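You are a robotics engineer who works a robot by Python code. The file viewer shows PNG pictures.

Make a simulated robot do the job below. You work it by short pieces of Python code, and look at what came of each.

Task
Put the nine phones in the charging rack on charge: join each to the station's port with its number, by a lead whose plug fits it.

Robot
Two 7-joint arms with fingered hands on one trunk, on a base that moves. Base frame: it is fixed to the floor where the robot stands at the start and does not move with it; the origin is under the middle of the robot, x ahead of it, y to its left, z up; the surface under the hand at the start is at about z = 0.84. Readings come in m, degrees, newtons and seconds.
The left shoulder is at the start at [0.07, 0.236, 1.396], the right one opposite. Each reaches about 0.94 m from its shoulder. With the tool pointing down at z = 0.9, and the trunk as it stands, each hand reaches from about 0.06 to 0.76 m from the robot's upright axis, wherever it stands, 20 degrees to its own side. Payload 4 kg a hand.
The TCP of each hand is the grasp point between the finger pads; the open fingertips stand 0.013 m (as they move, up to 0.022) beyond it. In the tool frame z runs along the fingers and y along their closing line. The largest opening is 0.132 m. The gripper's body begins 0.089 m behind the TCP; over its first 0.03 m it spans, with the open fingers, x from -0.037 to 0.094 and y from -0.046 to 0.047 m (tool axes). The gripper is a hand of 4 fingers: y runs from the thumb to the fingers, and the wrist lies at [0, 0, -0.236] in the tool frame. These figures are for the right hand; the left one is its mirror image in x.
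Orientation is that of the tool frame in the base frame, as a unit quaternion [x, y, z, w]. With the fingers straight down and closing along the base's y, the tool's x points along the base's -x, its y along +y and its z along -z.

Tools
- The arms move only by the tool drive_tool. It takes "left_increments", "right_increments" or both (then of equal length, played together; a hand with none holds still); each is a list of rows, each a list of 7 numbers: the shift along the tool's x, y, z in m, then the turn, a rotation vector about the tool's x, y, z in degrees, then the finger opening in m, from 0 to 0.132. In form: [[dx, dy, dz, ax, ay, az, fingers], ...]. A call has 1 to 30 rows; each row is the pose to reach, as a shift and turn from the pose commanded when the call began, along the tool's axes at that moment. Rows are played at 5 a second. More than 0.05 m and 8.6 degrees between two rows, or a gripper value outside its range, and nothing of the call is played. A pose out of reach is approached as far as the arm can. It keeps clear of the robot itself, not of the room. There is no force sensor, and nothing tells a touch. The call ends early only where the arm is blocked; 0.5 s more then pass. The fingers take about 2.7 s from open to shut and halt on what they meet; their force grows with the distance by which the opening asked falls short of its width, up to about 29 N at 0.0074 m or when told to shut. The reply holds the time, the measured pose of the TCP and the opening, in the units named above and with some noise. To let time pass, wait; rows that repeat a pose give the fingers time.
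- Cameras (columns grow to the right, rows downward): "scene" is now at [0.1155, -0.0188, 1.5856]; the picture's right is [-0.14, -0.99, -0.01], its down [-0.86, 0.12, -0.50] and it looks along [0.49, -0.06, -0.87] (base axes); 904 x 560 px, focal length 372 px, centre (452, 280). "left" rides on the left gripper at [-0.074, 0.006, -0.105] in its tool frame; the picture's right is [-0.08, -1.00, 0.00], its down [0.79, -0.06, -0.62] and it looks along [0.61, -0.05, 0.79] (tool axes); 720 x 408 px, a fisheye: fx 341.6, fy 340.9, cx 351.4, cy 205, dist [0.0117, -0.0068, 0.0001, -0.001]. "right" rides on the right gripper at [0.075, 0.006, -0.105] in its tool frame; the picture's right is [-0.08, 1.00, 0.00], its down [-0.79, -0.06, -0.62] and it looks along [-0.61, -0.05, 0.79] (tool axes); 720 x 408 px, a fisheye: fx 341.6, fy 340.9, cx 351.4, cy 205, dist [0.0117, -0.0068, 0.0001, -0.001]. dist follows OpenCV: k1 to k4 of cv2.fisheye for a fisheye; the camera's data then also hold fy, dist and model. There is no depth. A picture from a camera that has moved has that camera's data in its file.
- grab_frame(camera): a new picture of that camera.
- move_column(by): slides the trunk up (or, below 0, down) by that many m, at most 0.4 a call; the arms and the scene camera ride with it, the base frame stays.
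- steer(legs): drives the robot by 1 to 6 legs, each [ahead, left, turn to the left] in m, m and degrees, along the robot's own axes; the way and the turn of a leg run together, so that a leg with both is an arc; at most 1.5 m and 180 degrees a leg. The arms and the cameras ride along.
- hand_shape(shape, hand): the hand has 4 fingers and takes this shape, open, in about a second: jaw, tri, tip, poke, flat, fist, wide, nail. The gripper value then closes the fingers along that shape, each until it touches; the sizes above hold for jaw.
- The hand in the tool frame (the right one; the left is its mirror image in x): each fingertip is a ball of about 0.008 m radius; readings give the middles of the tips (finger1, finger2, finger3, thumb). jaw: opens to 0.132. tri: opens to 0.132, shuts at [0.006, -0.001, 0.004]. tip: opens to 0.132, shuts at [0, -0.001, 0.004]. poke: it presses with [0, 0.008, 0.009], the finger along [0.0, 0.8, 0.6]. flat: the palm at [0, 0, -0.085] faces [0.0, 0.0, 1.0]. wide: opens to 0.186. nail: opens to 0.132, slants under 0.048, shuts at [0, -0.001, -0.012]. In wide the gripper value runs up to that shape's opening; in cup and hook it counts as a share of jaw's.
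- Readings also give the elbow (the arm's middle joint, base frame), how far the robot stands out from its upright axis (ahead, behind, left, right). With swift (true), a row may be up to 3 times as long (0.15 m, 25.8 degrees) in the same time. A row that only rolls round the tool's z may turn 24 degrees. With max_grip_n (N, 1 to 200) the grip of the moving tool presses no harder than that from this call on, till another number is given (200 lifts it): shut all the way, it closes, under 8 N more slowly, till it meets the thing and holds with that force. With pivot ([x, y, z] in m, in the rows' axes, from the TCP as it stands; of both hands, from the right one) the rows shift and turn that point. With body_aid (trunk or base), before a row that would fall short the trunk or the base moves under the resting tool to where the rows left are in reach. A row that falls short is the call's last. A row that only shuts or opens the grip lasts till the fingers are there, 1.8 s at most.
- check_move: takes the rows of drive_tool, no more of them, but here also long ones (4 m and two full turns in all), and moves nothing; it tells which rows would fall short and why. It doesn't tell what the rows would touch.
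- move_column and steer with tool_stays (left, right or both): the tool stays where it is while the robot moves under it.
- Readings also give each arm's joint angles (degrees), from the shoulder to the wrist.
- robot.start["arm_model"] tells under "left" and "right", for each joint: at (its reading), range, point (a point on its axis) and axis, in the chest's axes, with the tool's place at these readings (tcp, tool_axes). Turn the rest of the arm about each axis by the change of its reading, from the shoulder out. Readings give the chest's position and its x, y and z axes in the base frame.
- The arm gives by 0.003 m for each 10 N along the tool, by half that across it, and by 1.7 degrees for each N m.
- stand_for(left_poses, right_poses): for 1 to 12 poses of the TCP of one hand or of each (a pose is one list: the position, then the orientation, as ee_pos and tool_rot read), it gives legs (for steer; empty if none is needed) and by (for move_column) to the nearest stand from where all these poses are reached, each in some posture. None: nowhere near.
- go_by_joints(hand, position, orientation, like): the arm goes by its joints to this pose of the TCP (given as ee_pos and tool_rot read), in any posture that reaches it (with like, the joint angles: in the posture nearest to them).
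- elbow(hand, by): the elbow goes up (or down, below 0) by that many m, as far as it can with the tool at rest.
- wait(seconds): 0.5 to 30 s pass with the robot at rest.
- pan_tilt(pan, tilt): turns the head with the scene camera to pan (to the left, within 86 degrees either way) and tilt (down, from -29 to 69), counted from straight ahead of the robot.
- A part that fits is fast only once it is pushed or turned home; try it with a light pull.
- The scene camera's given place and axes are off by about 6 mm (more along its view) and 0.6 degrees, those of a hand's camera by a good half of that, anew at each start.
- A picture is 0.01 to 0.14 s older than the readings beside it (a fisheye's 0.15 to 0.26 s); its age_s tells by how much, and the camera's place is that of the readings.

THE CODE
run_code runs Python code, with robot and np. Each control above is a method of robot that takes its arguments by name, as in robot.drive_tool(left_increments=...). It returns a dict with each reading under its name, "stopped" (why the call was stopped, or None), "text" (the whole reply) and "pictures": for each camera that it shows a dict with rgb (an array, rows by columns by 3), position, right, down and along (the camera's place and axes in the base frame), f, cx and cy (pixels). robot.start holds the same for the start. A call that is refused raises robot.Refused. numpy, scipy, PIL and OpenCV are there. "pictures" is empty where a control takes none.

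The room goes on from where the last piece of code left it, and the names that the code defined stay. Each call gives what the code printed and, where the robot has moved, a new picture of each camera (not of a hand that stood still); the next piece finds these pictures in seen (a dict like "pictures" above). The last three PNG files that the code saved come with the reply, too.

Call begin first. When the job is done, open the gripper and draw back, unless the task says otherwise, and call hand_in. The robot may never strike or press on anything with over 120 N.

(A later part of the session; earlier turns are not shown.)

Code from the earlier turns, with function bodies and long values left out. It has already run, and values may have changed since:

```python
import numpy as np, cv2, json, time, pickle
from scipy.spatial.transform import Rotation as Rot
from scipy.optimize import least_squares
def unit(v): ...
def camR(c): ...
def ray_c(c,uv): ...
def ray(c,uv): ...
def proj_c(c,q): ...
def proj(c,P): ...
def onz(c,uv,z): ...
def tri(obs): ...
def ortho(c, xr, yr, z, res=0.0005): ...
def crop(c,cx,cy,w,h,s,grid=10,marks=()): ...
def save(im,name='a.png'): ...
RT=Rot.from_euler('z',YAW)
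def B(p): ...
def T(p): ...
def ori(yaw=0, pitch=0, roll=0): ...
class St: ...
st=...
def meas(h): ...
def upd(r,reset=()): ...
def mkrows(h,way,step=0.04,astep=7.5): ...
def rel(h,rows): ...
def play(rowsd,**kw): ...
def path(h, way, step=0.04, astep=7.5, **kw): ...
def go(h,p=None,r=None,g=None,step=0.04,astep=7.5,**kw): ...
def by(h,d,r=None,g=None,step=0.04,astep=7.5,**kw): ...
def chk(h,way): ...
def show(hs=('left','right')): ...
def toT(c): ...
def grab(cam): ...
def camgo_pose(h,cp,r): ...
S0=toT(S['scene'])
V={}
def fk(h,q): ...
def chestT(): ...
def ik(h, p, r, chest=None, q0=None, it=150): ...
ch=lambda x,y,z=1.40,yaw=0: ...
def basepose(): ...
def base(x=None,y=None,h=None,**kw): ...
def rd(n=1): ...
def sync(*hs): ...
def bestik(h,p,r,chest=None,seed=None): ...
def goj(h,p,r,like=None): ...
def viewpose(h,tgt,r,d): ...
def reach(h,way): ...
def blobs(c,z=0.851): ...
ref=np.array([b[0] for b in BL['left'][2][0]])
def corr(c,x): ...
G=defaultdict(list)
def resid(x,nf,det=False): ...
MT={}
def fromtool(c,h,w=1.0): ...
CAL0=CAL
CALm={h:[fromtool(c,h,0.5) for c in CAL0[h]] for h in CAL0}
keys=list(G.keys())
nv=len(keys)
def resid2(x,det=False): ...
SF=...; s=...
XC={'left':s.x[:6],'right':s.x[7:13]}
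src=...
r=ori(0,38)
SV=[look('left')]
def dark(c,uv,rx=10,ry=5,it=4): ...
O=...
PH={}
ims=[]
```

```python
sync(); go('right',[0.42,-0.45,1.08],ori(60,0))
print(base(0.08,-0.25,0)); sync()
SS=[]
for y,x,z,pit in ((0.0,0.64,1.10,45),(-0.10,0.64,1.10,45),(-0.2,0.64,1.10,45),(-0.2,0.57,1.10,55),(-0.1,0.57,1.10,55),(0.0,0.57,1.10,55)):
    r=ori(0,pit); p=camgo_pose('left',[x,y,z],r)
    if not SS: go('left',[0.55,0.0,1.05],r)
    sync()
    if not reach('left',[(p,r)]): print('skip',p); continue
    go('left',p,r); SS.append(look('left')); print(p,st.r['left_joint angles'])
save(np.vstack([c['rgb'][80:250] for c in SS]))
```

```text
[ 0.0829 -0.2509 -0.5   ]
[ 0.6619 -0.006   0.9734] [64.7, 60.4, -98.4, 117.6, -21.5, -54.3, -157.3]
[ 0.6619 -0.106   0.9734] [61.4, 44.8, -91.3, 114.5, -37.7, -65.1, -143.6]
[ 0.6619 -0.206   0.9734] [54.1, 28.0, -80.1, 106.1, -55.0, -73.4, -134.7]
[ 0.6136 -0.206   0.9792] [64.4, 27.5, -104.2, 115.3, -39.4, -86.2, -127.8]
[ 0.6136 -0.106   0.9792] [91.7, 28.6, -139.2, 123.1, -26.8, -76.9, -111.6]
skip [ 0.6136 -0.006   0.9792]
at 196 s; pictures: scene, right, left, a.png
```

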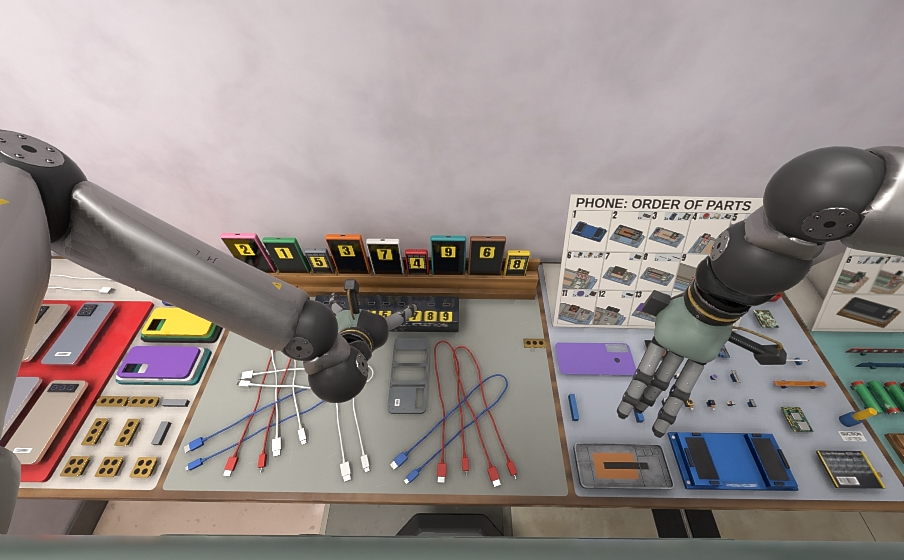

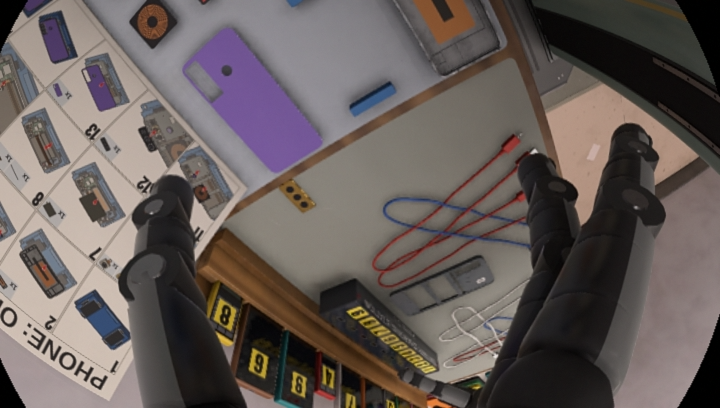

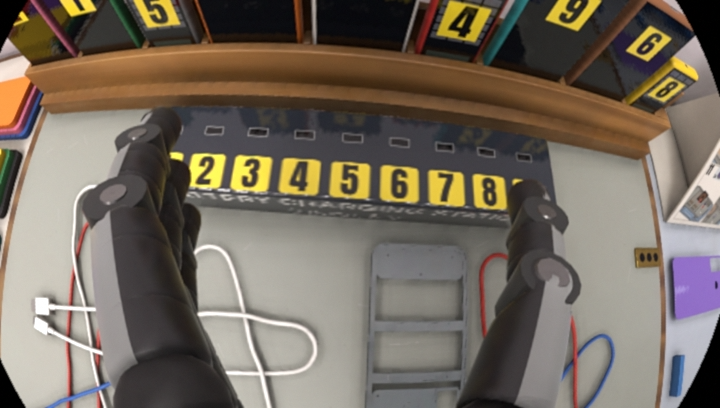

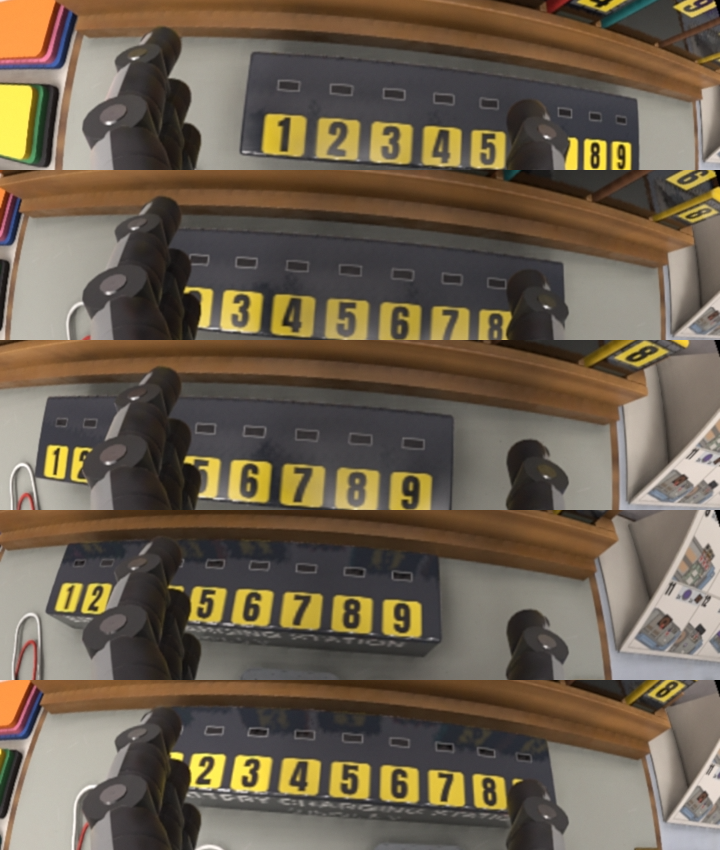

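```python
src=r'''
def slot_tpl(w,t,res,rim=0.0008,pad=0.002,blur=0.0005,rnd=False):
    hx=int((t/2+rim+pad)/res); hy=int((w/2+rim+pad)/res); xx,yy=np.mgrid[-hx:hx+1,-hy:hy+1]*res
    d=np.hypot(xx,yy)-w/2 if rnd else np.maximum(abs(xx)-t/2,abs(yy)-w/2)
    im=np.where(d<0,0.0,np.where(d<rim,1.0,0.25)).astype(np.float32)
    return cv2.GaussianBlur(im,(0,0),blur/res)
def findslot(c,P,w=0.0134,t=0.0059,rng=0.005,res=0.0002,rnd=False):
    tp=slot_tpl(w,t,res,rnd=rnd); hx,hy=tp.shape[0]//2*res+rng,tp.shape[1]//2*res+rng
    o=ortho(c,(P[0]-hx,P[0]+hx),(P[1]-hy,P[1]+hy),P[2],res).astype(np.float32).mean(2)
    s=cv2.matchTemplate(o,tp,cv2.TM_CCOEFF_NORMED); i,j=np.unravel_index(s.argmax(),s.shape); di=dj=0
    if 0<i<s.shape[0]-1 and 0<j<s.shape[1]-1:
        di=0.5*(s[i-1,j]-s[i+1,j])/(s[i-1,j]-2*s[i,j]+s[i+1,j]); dj=0.5*(s[i,j-1]-s[i,j+1])/(s[i,j-1]-2*s[i,j]+s[i,j+1])
    return np.array([P[0]+hx-(i+di+tp.shape[0]//2)*res,P[1]+hy-(j+dj+tp.shape[1]//2)*res,P[2]]),float(s[i,j])
'''
open('lib7.py','w').write(src); exec(src)
row=lambda x,i: np.array([x[0]+np.sin(x[4])*x[3]*(i-1),x[1]-np.cos(x[4])*x[3]*(i-1),x[2]])
x=np.array([0.688,0.0295,0.90,0.0324,-0.02])
for it in range(2):
    ob=[]
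    for k,c in enumerate(SS):
        for i in range(1,10):
            Q,sc=findslot(c,row(x,i),rng=0.008 if it==0 else 0.003)
            if sc>0.7: ob.append((k,i,proj(c,Q)))
    def f(y):
        pv=y[5:].reshape(-1,6)
        return np.concatenate([(proj(corr(SS[k],pv[k]),row(y,i))-uv)/0.2 for k,i,uv in ob]+[(pv/np.array([.0005]*3+[.001]*3)).ravel()])
    s=least_squares(f,np.r_[x,np.zeros(6*len(SS))],x_scale=1e-3,loss='soft_l1'); x=s.x[:5]; print(len(ob),x,np.degrees(x[4]),np.sqrt(np.mean(s.fun**2)))
PORT={i:row(x,i) for i in range(1,10)}; print(PORT)
P=PORT[2]; o1=ortho(SS[0],(P[0]-0.05,P[0]+0.03),(P[1]-0.06,P[1]+0.06),P[2],0.0001)
save(o1)
sync(); go('left',[0.55,-0.05,1.05],ori(0,30)); 
print(base(0.03,-0.08,0)); sync(); go('left',[0.45,0.25,1.08],ori(0,0))
r=ori(0,-30)
go('right',[0.40,-0.27,1.0],r); sync()
go('right',viewpose('right',[0.375,-0.24,0.845],r,0.17),r); V['d']=look('right'); show()
save(ortho(V['d'],(0.345,0.425),(-0.32,-0.16),0.848,0.0001),'b.png')
```

```text
8 [ 0.6714  0.0147  0.9739  0.0202 -0.0224] -1.2822218092205129 0.31678225358225315
0 [ 0.6714  0.0147  0.9739  0.0202 -0.0224] -1.2822218092205129 0.0
{1: array([0.6714, 0.0147, 0.9739]), 2: array([ 0.6709, -0.0055,  0.9739]), 3: array([ 0.6705, -0.0258,  0.9739]), 4: array([ 0.67  , -0.046 ,  0.9739]), 5: array([ 0.6696, -0.0662,  0.9739]), 6: array([ 0.6691, -0.0864,  0.9739]), 7: array([ 0.6687, -0.1067,  0.9739]), 8: array([ 0.6682, -0.1269,  0.9739]), 9: array([ 0.6678, -0.1471,  0.9739])}
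[ 0.0291 -0.0824 -0.5   ]
left T [0.4543 0.2482 1.0774] err mm [-0.5 -1.7  0.8] deg [-0.1 -0.  -0. ] gap 0.1316 J [115.7, 66.0, -121.0, 124.5, -78.0, 4.0, -123.3] elb [0.26 0.45 1.45]
right T [ 0.3628 -0.2393  0.8836] err mm [-0.7 -1.3 -1.1] deg [ 0.  -0.1 -0.3] gap 0.1321 J [83.9, 24.5, -125.4, 97.8, -62.5, 17.8, 70.6] elb [ 0.42 -0.45  1.34]
at 205 s; pictures: scene, right, left, a.png, b.png
```

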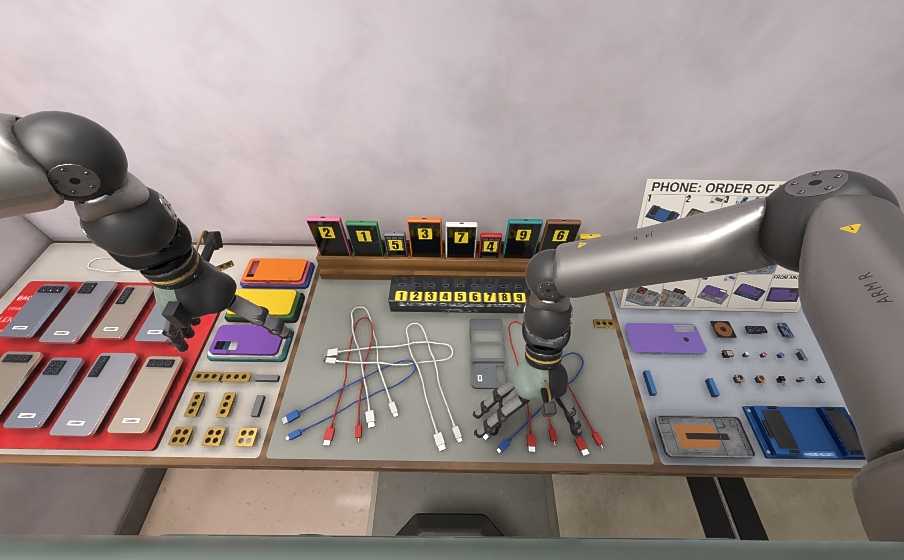

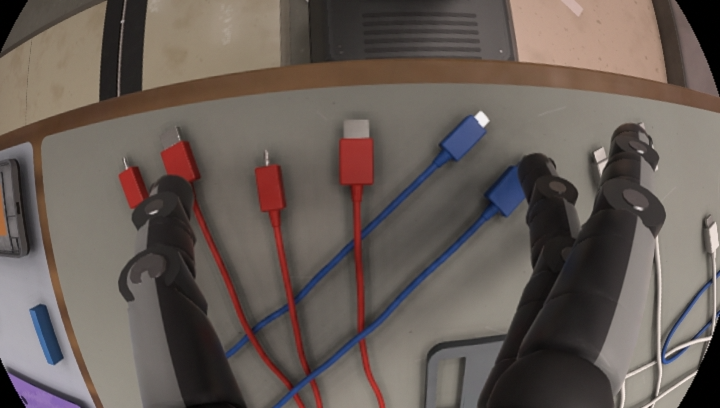

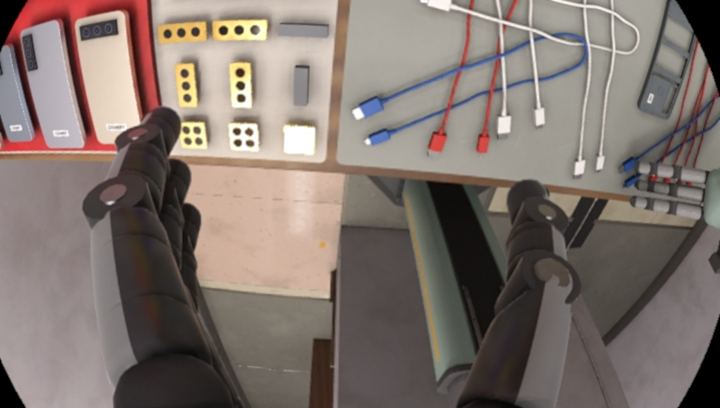

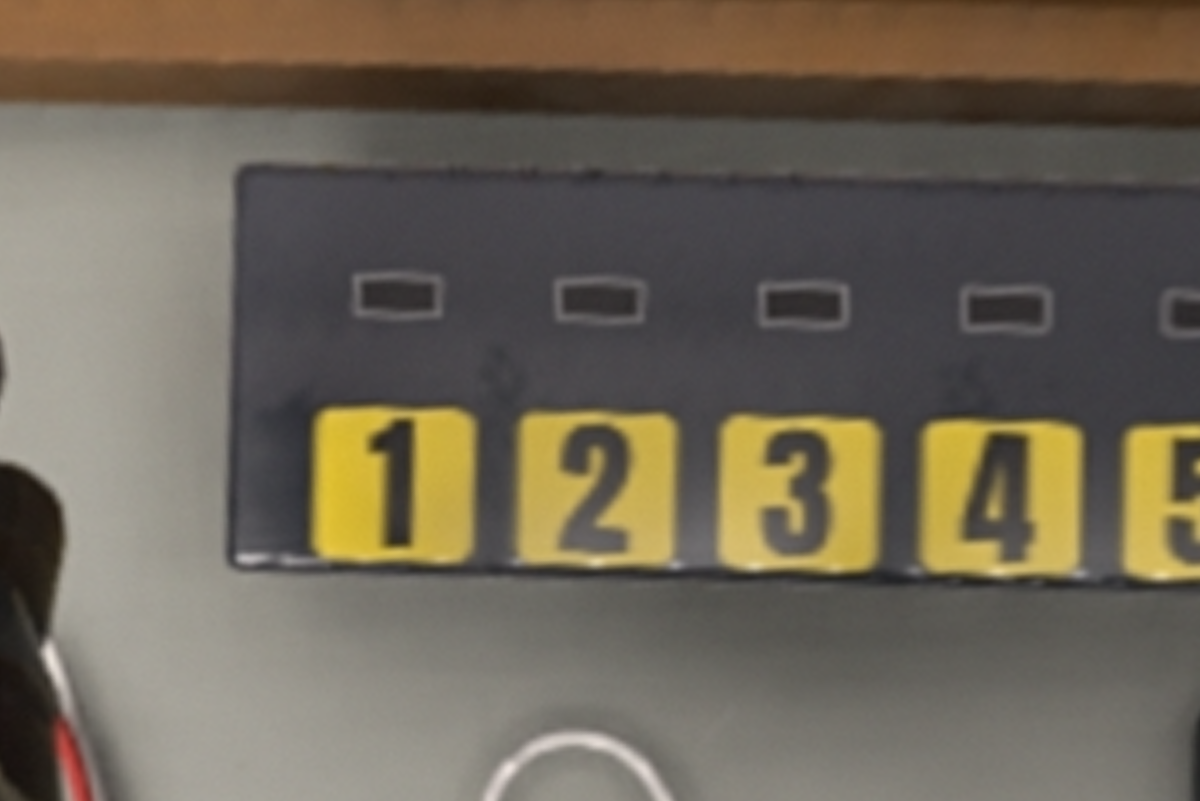

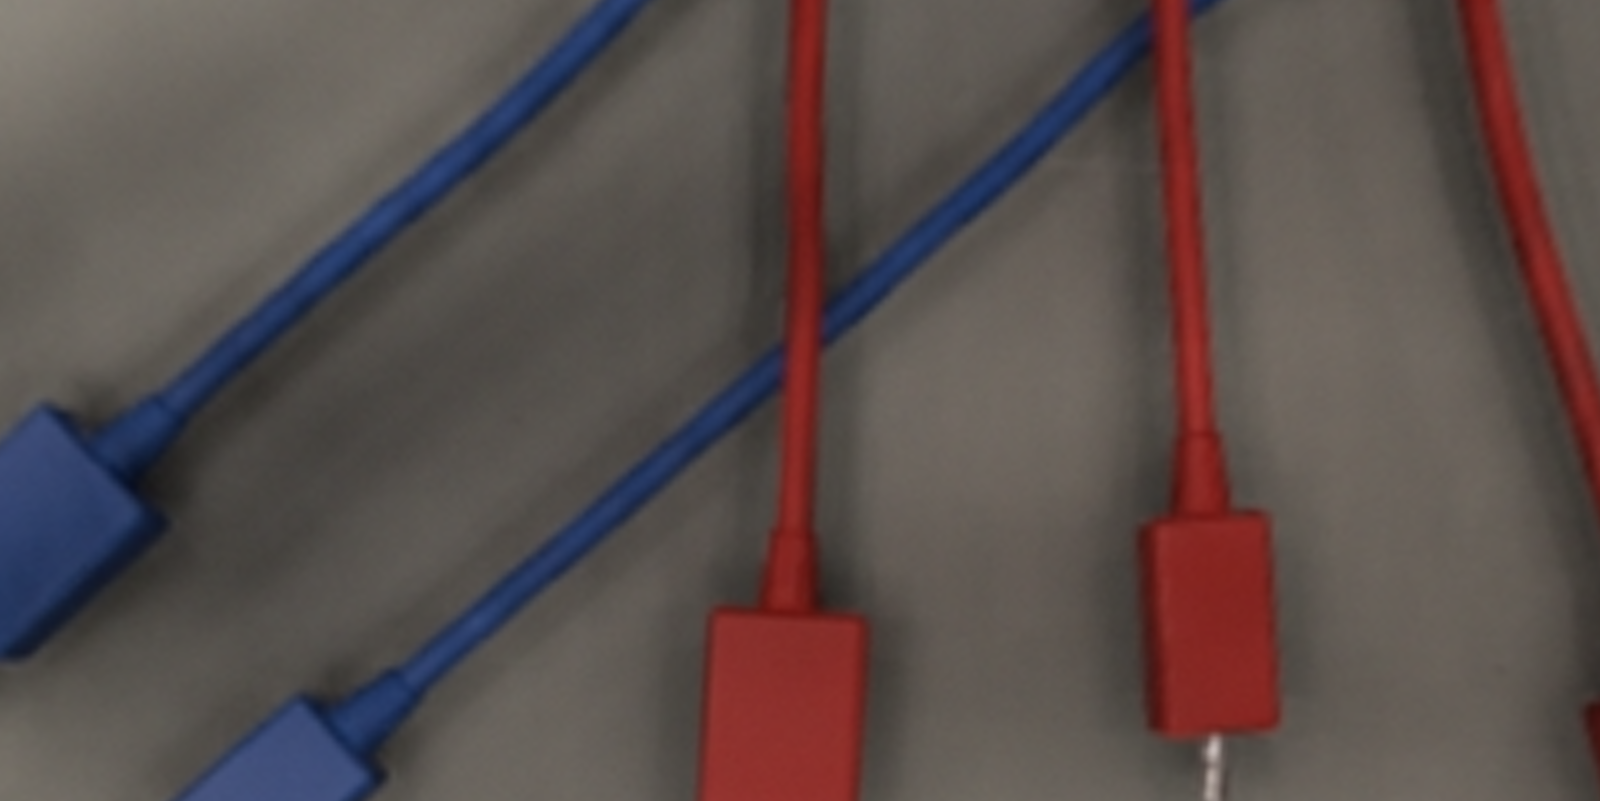

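```python
ob=[(0,1,(289,165)),(0,3,(394,174)),(0,5,(489,183)),(1,3,(246,173)),(1,5,(350,180)),(1,7,(453,189)),(2,5,(206,169)),(2,7,(307,175)),(2,9,(413,183)),(3,5,(213,135)),(3,9,(402,146)),(4,3,(257,132)),(4,7,(445,147))]
x=np.array([0.688,0.0295,0.90,0.0324,-0.02])
for it in range(3):
    s=least_squares(f,np.r_[x,np.zeros(6*len(SS))],x_scale=1e-3,loss='soft_l1'); x=s.x[:5]; print(len(ob),x,np.degrees(x[4]),np.sqrt(np.mean(s.fun**2)))
    ob=[]; scs=[]
    for k,c in enumerate(SS):
        for i in range(1,10):
            Q,sc=findslot(c,row(x,i),rng=0.003); scs.append(round(sc,2))
            if sc>0.7: ob.append((k,i,proj(c,Q)))
print(scs)
PORT={i:row(x,i) for i in range(1,10)}; print(PORT)
P=PORT[2]; o1=ortho(SS[0],(P[0]-0.015,P[0]+0.015),(P[1]-0.05,P[1]+0.05),P[2],0.0001)
o2=ortho(V['d'],(0.325,0.385),(-0.32,-0.16),0.848,0.0001)
save(o1,'a.png'); save(o2,'b.png')
```

```text
13 [ 0.6892  0.0262  0.8885  0.0341 -0.0179] -1.0282418872408863 1.42112581778332
36 [ 0.6902  0.0264  0.888   0.0341 -0.021 ] -1.2014290111843904 0.5600997900208182
36 [ 0.6902  0.0264  0.888   0.0341 -0.021 ] -1.2013650098860411 0.5584531997317246
[0.89, 0.9, 0.91, 0.91, 0.89, 0.15, 0.89, 0.89, 0.86, 0.17, 0.64, 0.9, 0.89, 0.9, 0.9, 0.9, 0.88, 0.22, 0.87, 0.9, 0.16, 0.15, 0.92, 0.9, 0.91, 0.92, 0.91, 0.75, 0.76, 0.2, 0.29, 0.82, 0.82, 0.86, 0.84, 0.85, 0.28, 0.88, 0.84, 0.8, 0.82, 0.86, 0.81, 0.83, 0.83]
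{1: array([0.6902, 0.0264, 0.888 ]), 2: array([ 0.6895, -0.0077,  0.888 ]), 3: array([ 0.6887, -0.0417,  0.888 ]), 4: array([ 0.688 , -0.0758,  0.888 ]), 5: array([ 0.6873, -0.1099,  0.888 ]), 6: array([ 0.6866, -0.144 ,  0.888 ]), 7: array([ 0.6859, -0.1781,  0.888 ]), 8: array([ 0.6852, -0.2122,  0.888 ]), 9: array([ 0.6845, -0.2463,  0.888 ])}
at 205 s; pictures: a.png, b.png
```

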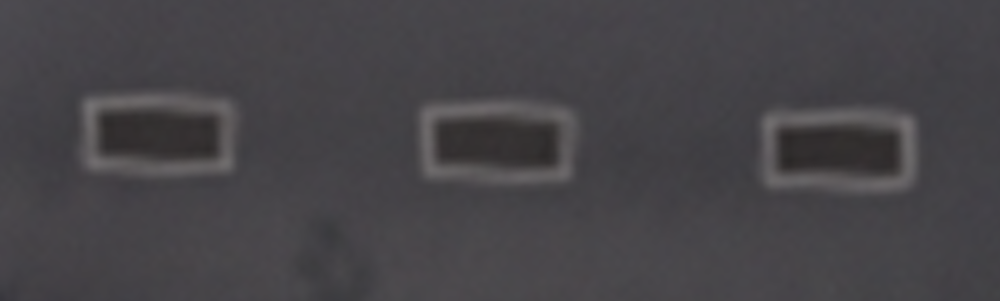

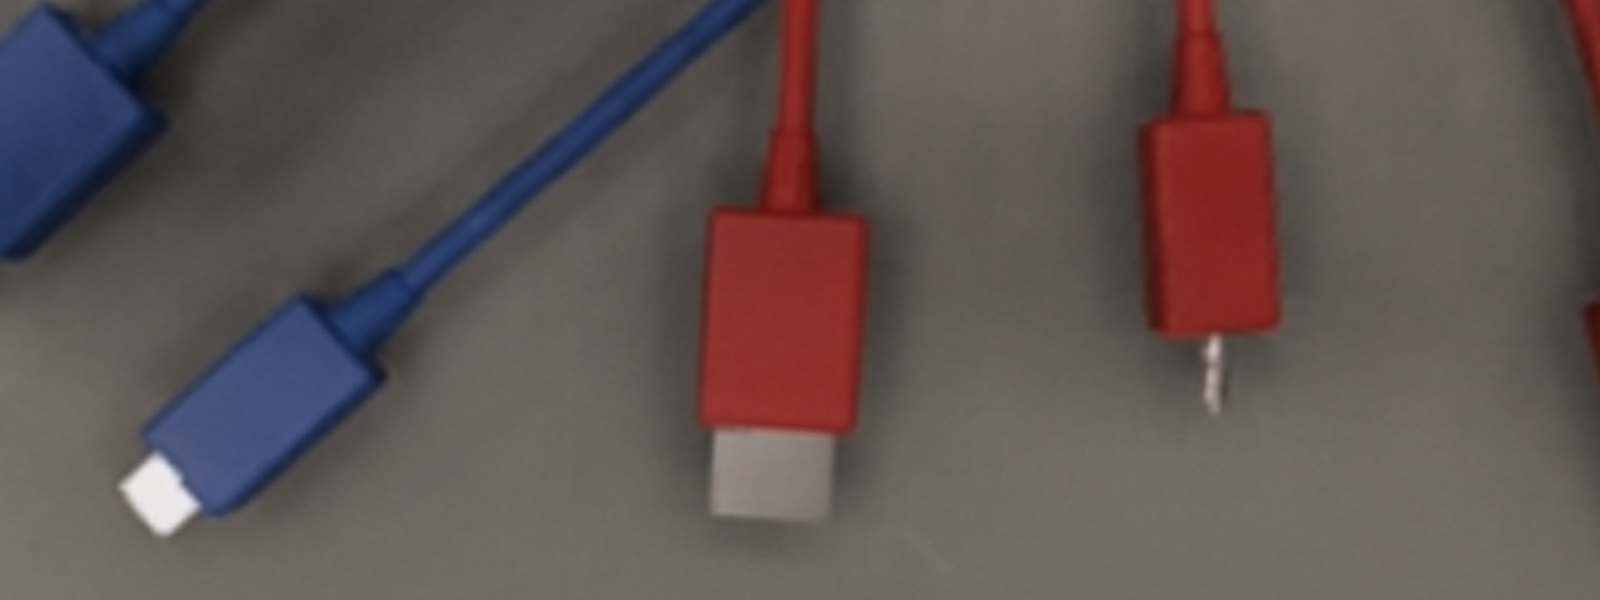

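```python
sync(); by('right',[0,0,0.12]); go('right',[0.40,-0.40,1.05],ori(0,0))
RY=lambda a: RT*Rot.from_euler('y',a,degrees=True)*RT.inv()
RZ=lambda a: Rot.from_euler('z',a,degrees=True)
for bz in (1.40,1.30):
  print('bz',bz)
  for bx,dy in ((0.05,0.15),(0.12,0.1),(0.12,0.2),(0.2,0.1),(0.2,0.2)):
    print(bx,dy,' st',bestik('right',(0.688,0,0.915),ori(89,30),ch(bx,dy,bz)),' ph',bestik('right',(0.765,0,1.05),ori(89,30),ch(bx,dy,bz)))
for bz in (1.40,1.30):
  for hx,hy,hz,ya in ((0.5,0,1.03,0),(0.5,0,1.03,40),(0.5,-0.05,1.03,20),(0.42,0,1.03,30)):
    print(bz,hx,hy,ya,'L',bestik('left',(hx,hy,hz),ori(ya,0),ch(0,0,bz)),'R',bestik('right',(hx,hy,hz),RZ(ya)*RY(-90)*ori(90,30),ch(0,0,bz)))
```

```text
bz 1.4
0.05 0.15  st (array([  78.,   29., -110.,   58.,  -44.,   29.,  -52.]), 0.0, 37)  ph (array([  91.,   19., -119.,   41.,  -52.,   48.,  -52.]), 0.0, 28)
0.12 0.1  st (array([  76.,   36., -106.,   80.,  -42.,   14.,  -44.]), 0.0, 41)  ph (array([  93.,   31., -110.,   72.,  -50.,   29.,  -40.]), 0.0, 34)
0.12 0.2  st (array([  77.,   45., -107.,   78.,  -44.,   21.,  -53.]), 0.0, 40)  ph (array([  94.,   38., -113.,   69.,  -52.,   35.,  -50.]), 0.0, 32)
0.2 0.1  st (array([  73.,   45., -105.,   98.,  -41.,    4.,  -40.]), 0.0, 42)  ph (array([  92.,   42., -107.,   94.,  -49.,   18.,  -33.]), 0.0, 35)
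0.2 0.2  st (array([  74.,   56., -106.,   96.,  -42.,   11.,  -50.]), 0.0, 41)  ph (array([  96.,   51., -113.,   92.,  -50.,   25.,  -43.]), 0.0, 34)
bz 1.3
0.05 0.15  st (array([  89.,   35., -110.,   71.,  -49.,   29.,  -46.]), 0.0, 35)  ph (array([ 103.,   21., -121.,   48.,  -56.,   52.,  -48.]), 0.0, 26)
0.12 0.1  st (array([  88.,   41., -106.,   91.,  -48.,   16.,  -36.]), 0.0, 36)  ph (array([ 106.,   31., -115.,   77.,  -50.,   36.,  -32.]), 0.0, 32)
0.12 0.2  st (array([  89.,   50., -109.,   88.,  -50.,   23.,  -46.]), 0.0, 34)  ph (array([ 108.,   39., -119.,   74.,  -55.,   41.,  -44.]), 0.0, 28)
0.2 0.1  st (array([  86.,   49., -105.,  109.,  -47.,    7.,  -31.]), 0.0, 35)  ph (array([ 108.,   43., -112.,   99.,  -51.,   26.,  -25.]), 0.0, 33)
0.2 0.2  st (array([  90.,   60., -111.,  107.,  -48.,   15.,  -42.]), 0.0, 36)  ph (array([ 110.,   52., -115.,   96.,  -56.,   32.,  -38.]), 0.0, 28)
1.4 0.5 0 0 L (array([ 105.,    4., -120.,   93.,  -60.,   13.,  -92.]), 0.0, 24) R (array([  24.,   38.,  -92.,  109.,   56.,   -9., -152.]), 0.0, 20)
1.4 0.5 0 40 L (array([ 104.,    4., -120.,   93.,  -61.,   13.,  -52.]), 0.0, 23) R (array([  42.,   49.,  -92.,   98.,   19.,   26., -129.]), 0.0, 43)
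1.4 0.5 -0.05 20 L (array([ 103.,   -3., -119.,   86.,  -62.,   15.,  -70.]), 0.0, 20) R (array([  35.,   54.,  -95.,  107.,   37.,   10., -133.]), 0.0, 37)
1.4 0.42 0 30 L (array([ 107.,    5., -119.,  109.,  -59.,    7.,  -48.]), 0.0, 25) R (array([  34.,   53.,  -99.,  113.,   33.,   13., -140.]), 0.0, 31)
1.3 0.5 0 0 L (array([ 119.,    5., -120.,   97.,  -60.,   25.,  -88.]), 0.0, 24) R (array([  32.,   42.,  -93.,  126.,   57.,  -22., -158.]), 0.0, 14)
1.3 0.5 0 40 L (array([ 119.,    5., -120.,   97.,  -60.,   25.,  -48.]), 0.0, 24) R (array([  50.,   57.,  -91.,  113.,   14.,   18., -124.]), 0.0, 31)
1.3 0.5 -0.05 20 L (array([ 118.,   -3., -119.,   90.,  -60.,   28.,  -67.]), 0.0, 20) R (array([  44.,   62.,  -96.,  123.,   32.,    0., -131.]), 0.0, 21)
1.3 0.42 0 30 L (array([ 122.,    7., -116.,  113.,  -58.,   20.,  -45.]), 0.0, 26) R (array([  42.,   61.,  -98.,  130.,   28.,    3., -138.]), 0.0, 14)
at 208 s; pictures: scene, right
```

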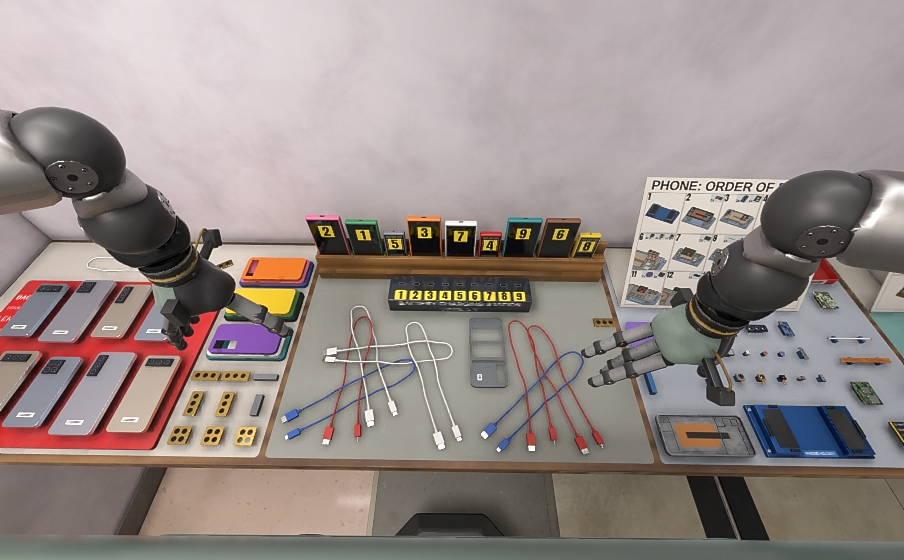

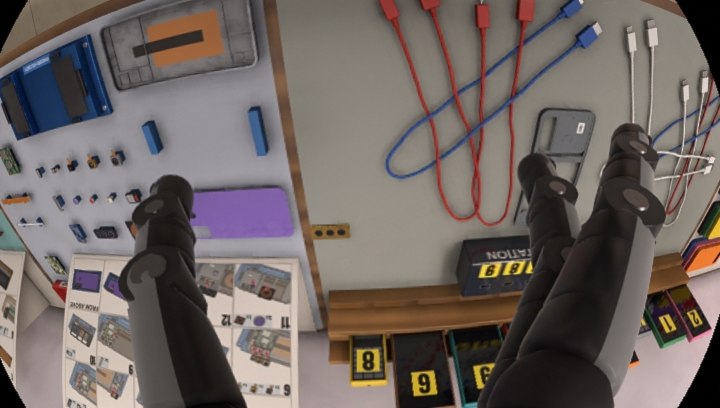

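```python
upd(robot.hand_shape(shape='nail',hand='left')); st.g['left']=0.132
sync(); go('left',g=0.016); go('right',g=0.04)
HO=np.array([0.53,-0.06,1.05]); ya=40
rL=ori(ya,0); rR=RZ(ya)*RY(-90)*ori(90,30)
aH=np.array([np.cos(np.radians(ya)),np.sin(np.radians(ya)),0])
PIN=np.array([0,-0.001,0.0045])
pR=HO+[0,0,0.008]-0.011*aH-T(rR.apply(PIN)); zR=T(rR.apply([0,0,1]))
go('right',[0.42,-0.35,1.08]); goj('right',pR-0.15*zR,rR); show('right')
go('left',HO,rL); sync(); go('left',HO,rL); go('right',pR-0.08*zR,rR)
print(chk('right',[(pR-0.04*zR,rR),(pR,rR)]))
show()
```

```text
right T [ 0.4683 -0.2114  1.0574] err mm [0. 0. 0.] deg [0. 0. 0.] gap 0.04 J [43.1, 70.5, -96.7, 111.0, 21.7, 35.6, -128.0] elb [ 0.19 -0.64  1.28]
every row is in reach
right fingertips at the last pose, as now bent (base frame): [[0.488, -0.245, 0.953], [0.48, -0.218, 1.028], [0.452, -0.218, 0.954], [0.48, -0.219, 1.086]]
left T [ 0.5316 -0.0588  1.0479] err mm [ 1.6  1.2 -2.1] deg [ 0.2  0.1 -0.3] gap 0.0164 J [102.9, 13.1, -111.4, 98.1, -70.2, 9.8, -55.4] elb [0.44 0.2  1.45]
right T [ 0.4915 -0.1483  1.0566] err mm [-1.1 -1.8 -0.4] deg [-0.2  0.  -0.3] gap 0.04 J [44.0, 62.0, -95.0, 110.8, 19.4, 26.9, -129.3] elb [ 0.22 -0.62  1.25]
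at 226 s; pictures: scene, right, left
```

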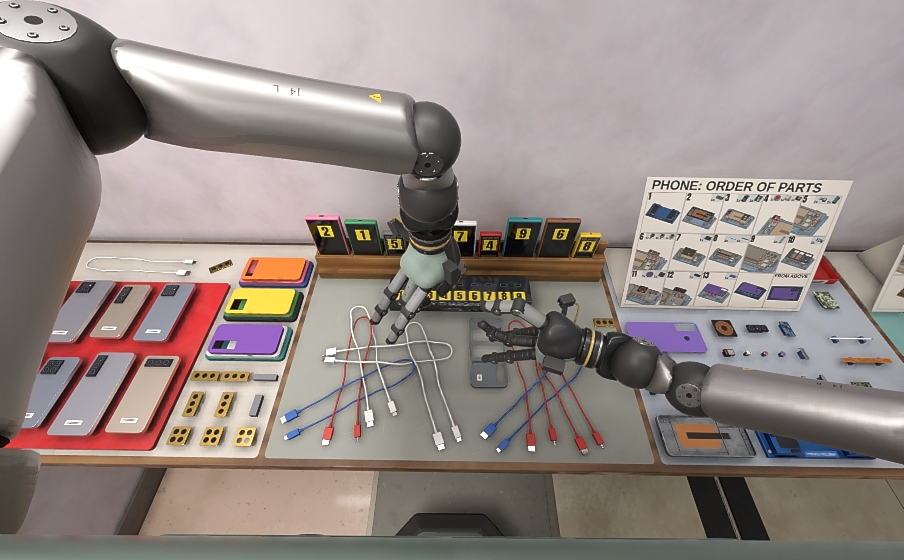

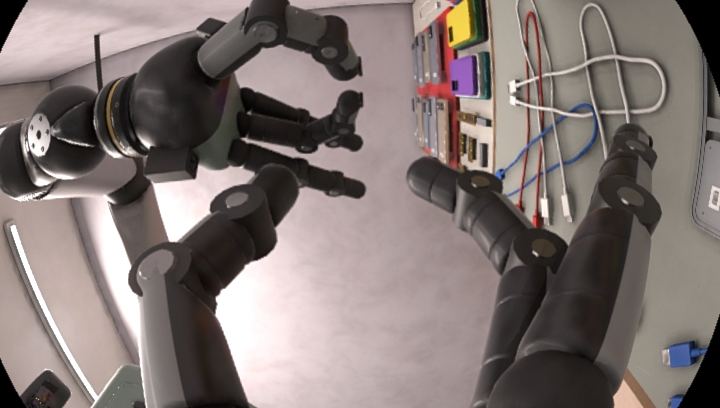

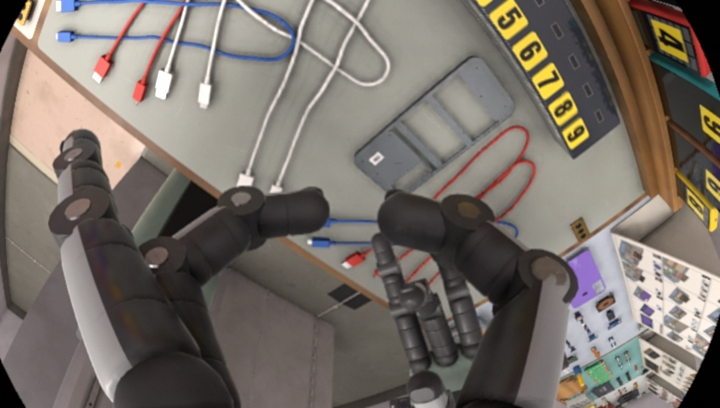

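```python
go('right',pR-0.035*zR,rR,step=0.02); c1=look('right'); show()
go('right',pR,rR,step=0.01); show(); c2=look('right'); print(st.r['left_fingertips'],st.r['right_fingertips'])
save(np.hstack([crop(c1,335,125,160,160,5),crop(c2,335,150,160,160,5)]))
```

```text
left T [ 0.5313 -0.0596  1.0479] err mm [ 1.3  0.4 -2.1] deg [ 0.2  0.1 -0.3] gap 0.0164 J [102.8, 13.1, -111.4, 98.0, -70.2, 9.8, -55.4] elb [0.44 0.2  1.45]
right T [ 0.5082 -0.108   1.0544] err mm [ 0.1 -3.9 -2.6] deg [-0.2  0.  -0.3] gap 0.04 J [44.7, 55.6, -93.9, 108.4, 18.1, 22.5, -129.4] elb [ 0.25 -0.59  1.23]
left T [ 0.5314 -0.0592  1.0479] err mm [ 1.4  0.8 -2.1] deg [ 0.2  0.1 -0.3] gap 0.0164 J [102.8, 13.1, -111.4, 98.1, -70.2, 9.8, -55.4] elb [0.44 0.2  1.45]
right T [ 0.5199 -0.0742  1.0552] err mm [-0.1 -2.9 -1.8] deg [-0.2  0.  -0.3] gap 0.04 J [45.2, 50.6, -93.0, 106.7, 17.1, 19.2, -129.4] elb [ 0.27 -0.57  1.21]
[[-0.0229, 0.1015, -0.0119], [-0.0005, 0.0161, -0.0112], [0.0226, 0.1023, -0.0112], [0.0003, -0.0182, -0.0124]] [[0.0237, 0.1032, -0.0114], [-0.0008, 0.0281, 0.0054], [-0.023, 0.1025, -0.0127], [-0.0002, -0.0299, 0.0042]]
at 229 s; pictures: scene, right, a.png
```

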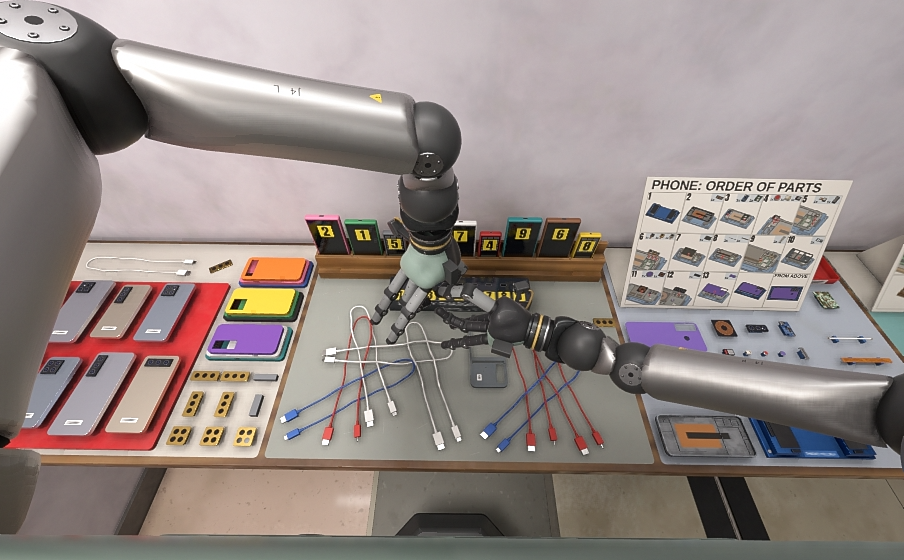

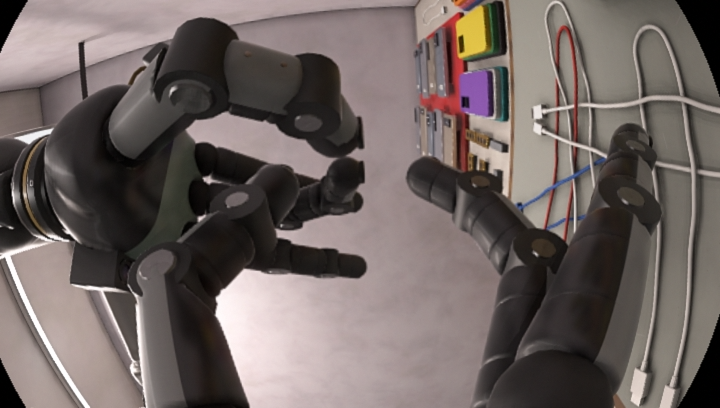

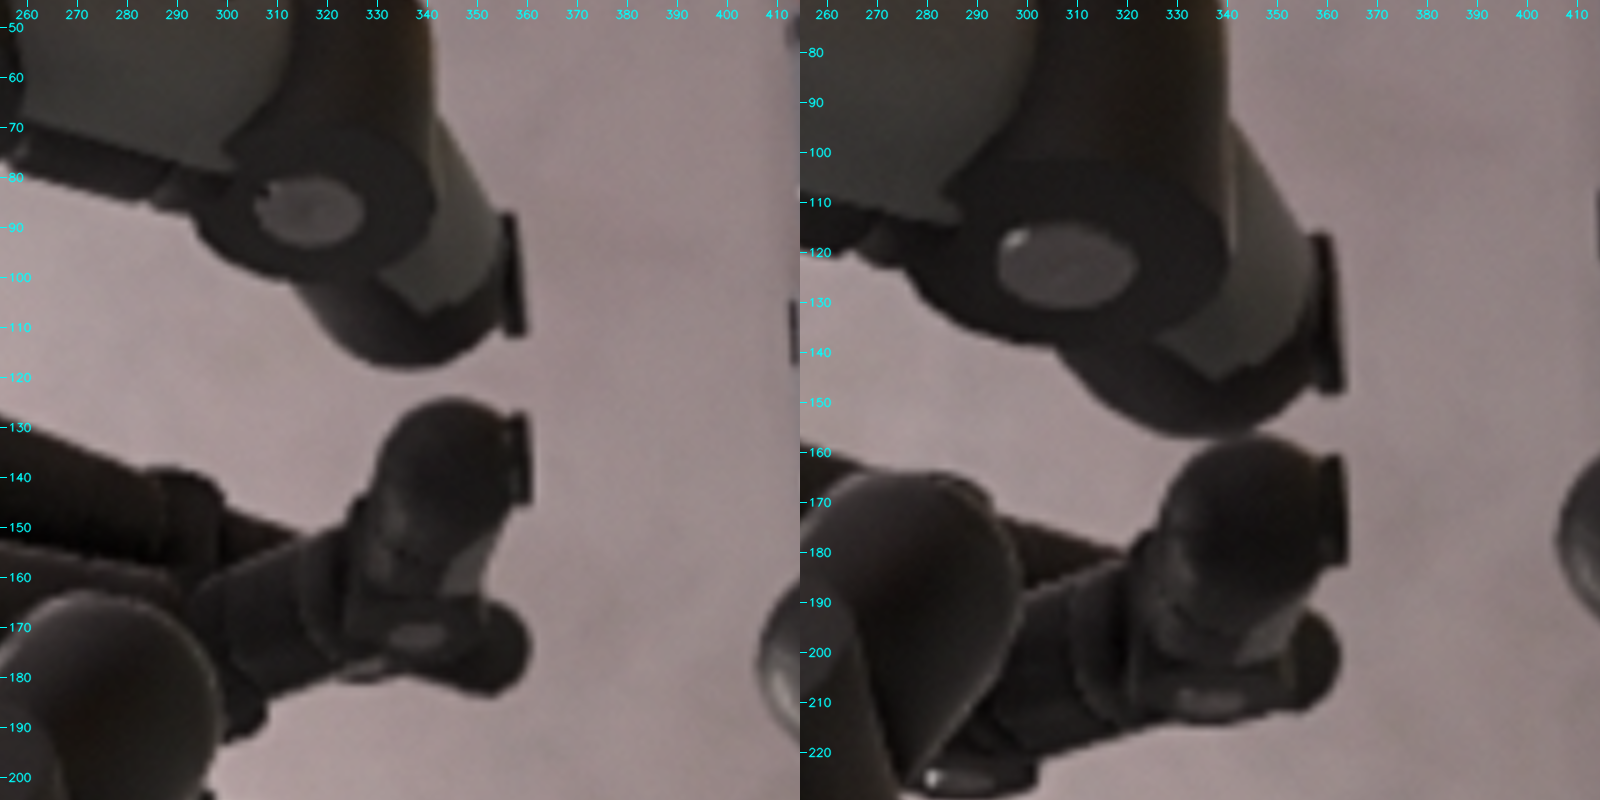

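```python
go('right',pR-0.15*zR,rR); sync()
go('left',g=0.132)
r=ori(0,38); go('left',camgo_pose('left',[0.52,0.09,1.10],r),r); V['e']=look('left',2); show()
save(ortho(V['e'],(0.35,0.70),(-0.09,0.26),0.844,0.0003))
```

```text
left T [0.525  0.0835 0.9714] err mm [-1.3 -0.5 -0.3] deg [-0.1 -0.1  0.2] gap 0.1322 J [93.6, 35.2, -129.3, 127.5, -52.8, -57.3, -96.6] elb [0.4  0.33 1.39]
right T [ 0.4702 -0.212   1.0569] err mm [0.8 0.5 1.5] deg [-0. -0.  0.] gap 0.0404 J [41.6, 70.3, -94.9, 111.0, 21.1, 35.0, -128.6] elb [ 0.19 -0.64  1.28]
at 236 s; pictures: scene, right, left, a.png
```

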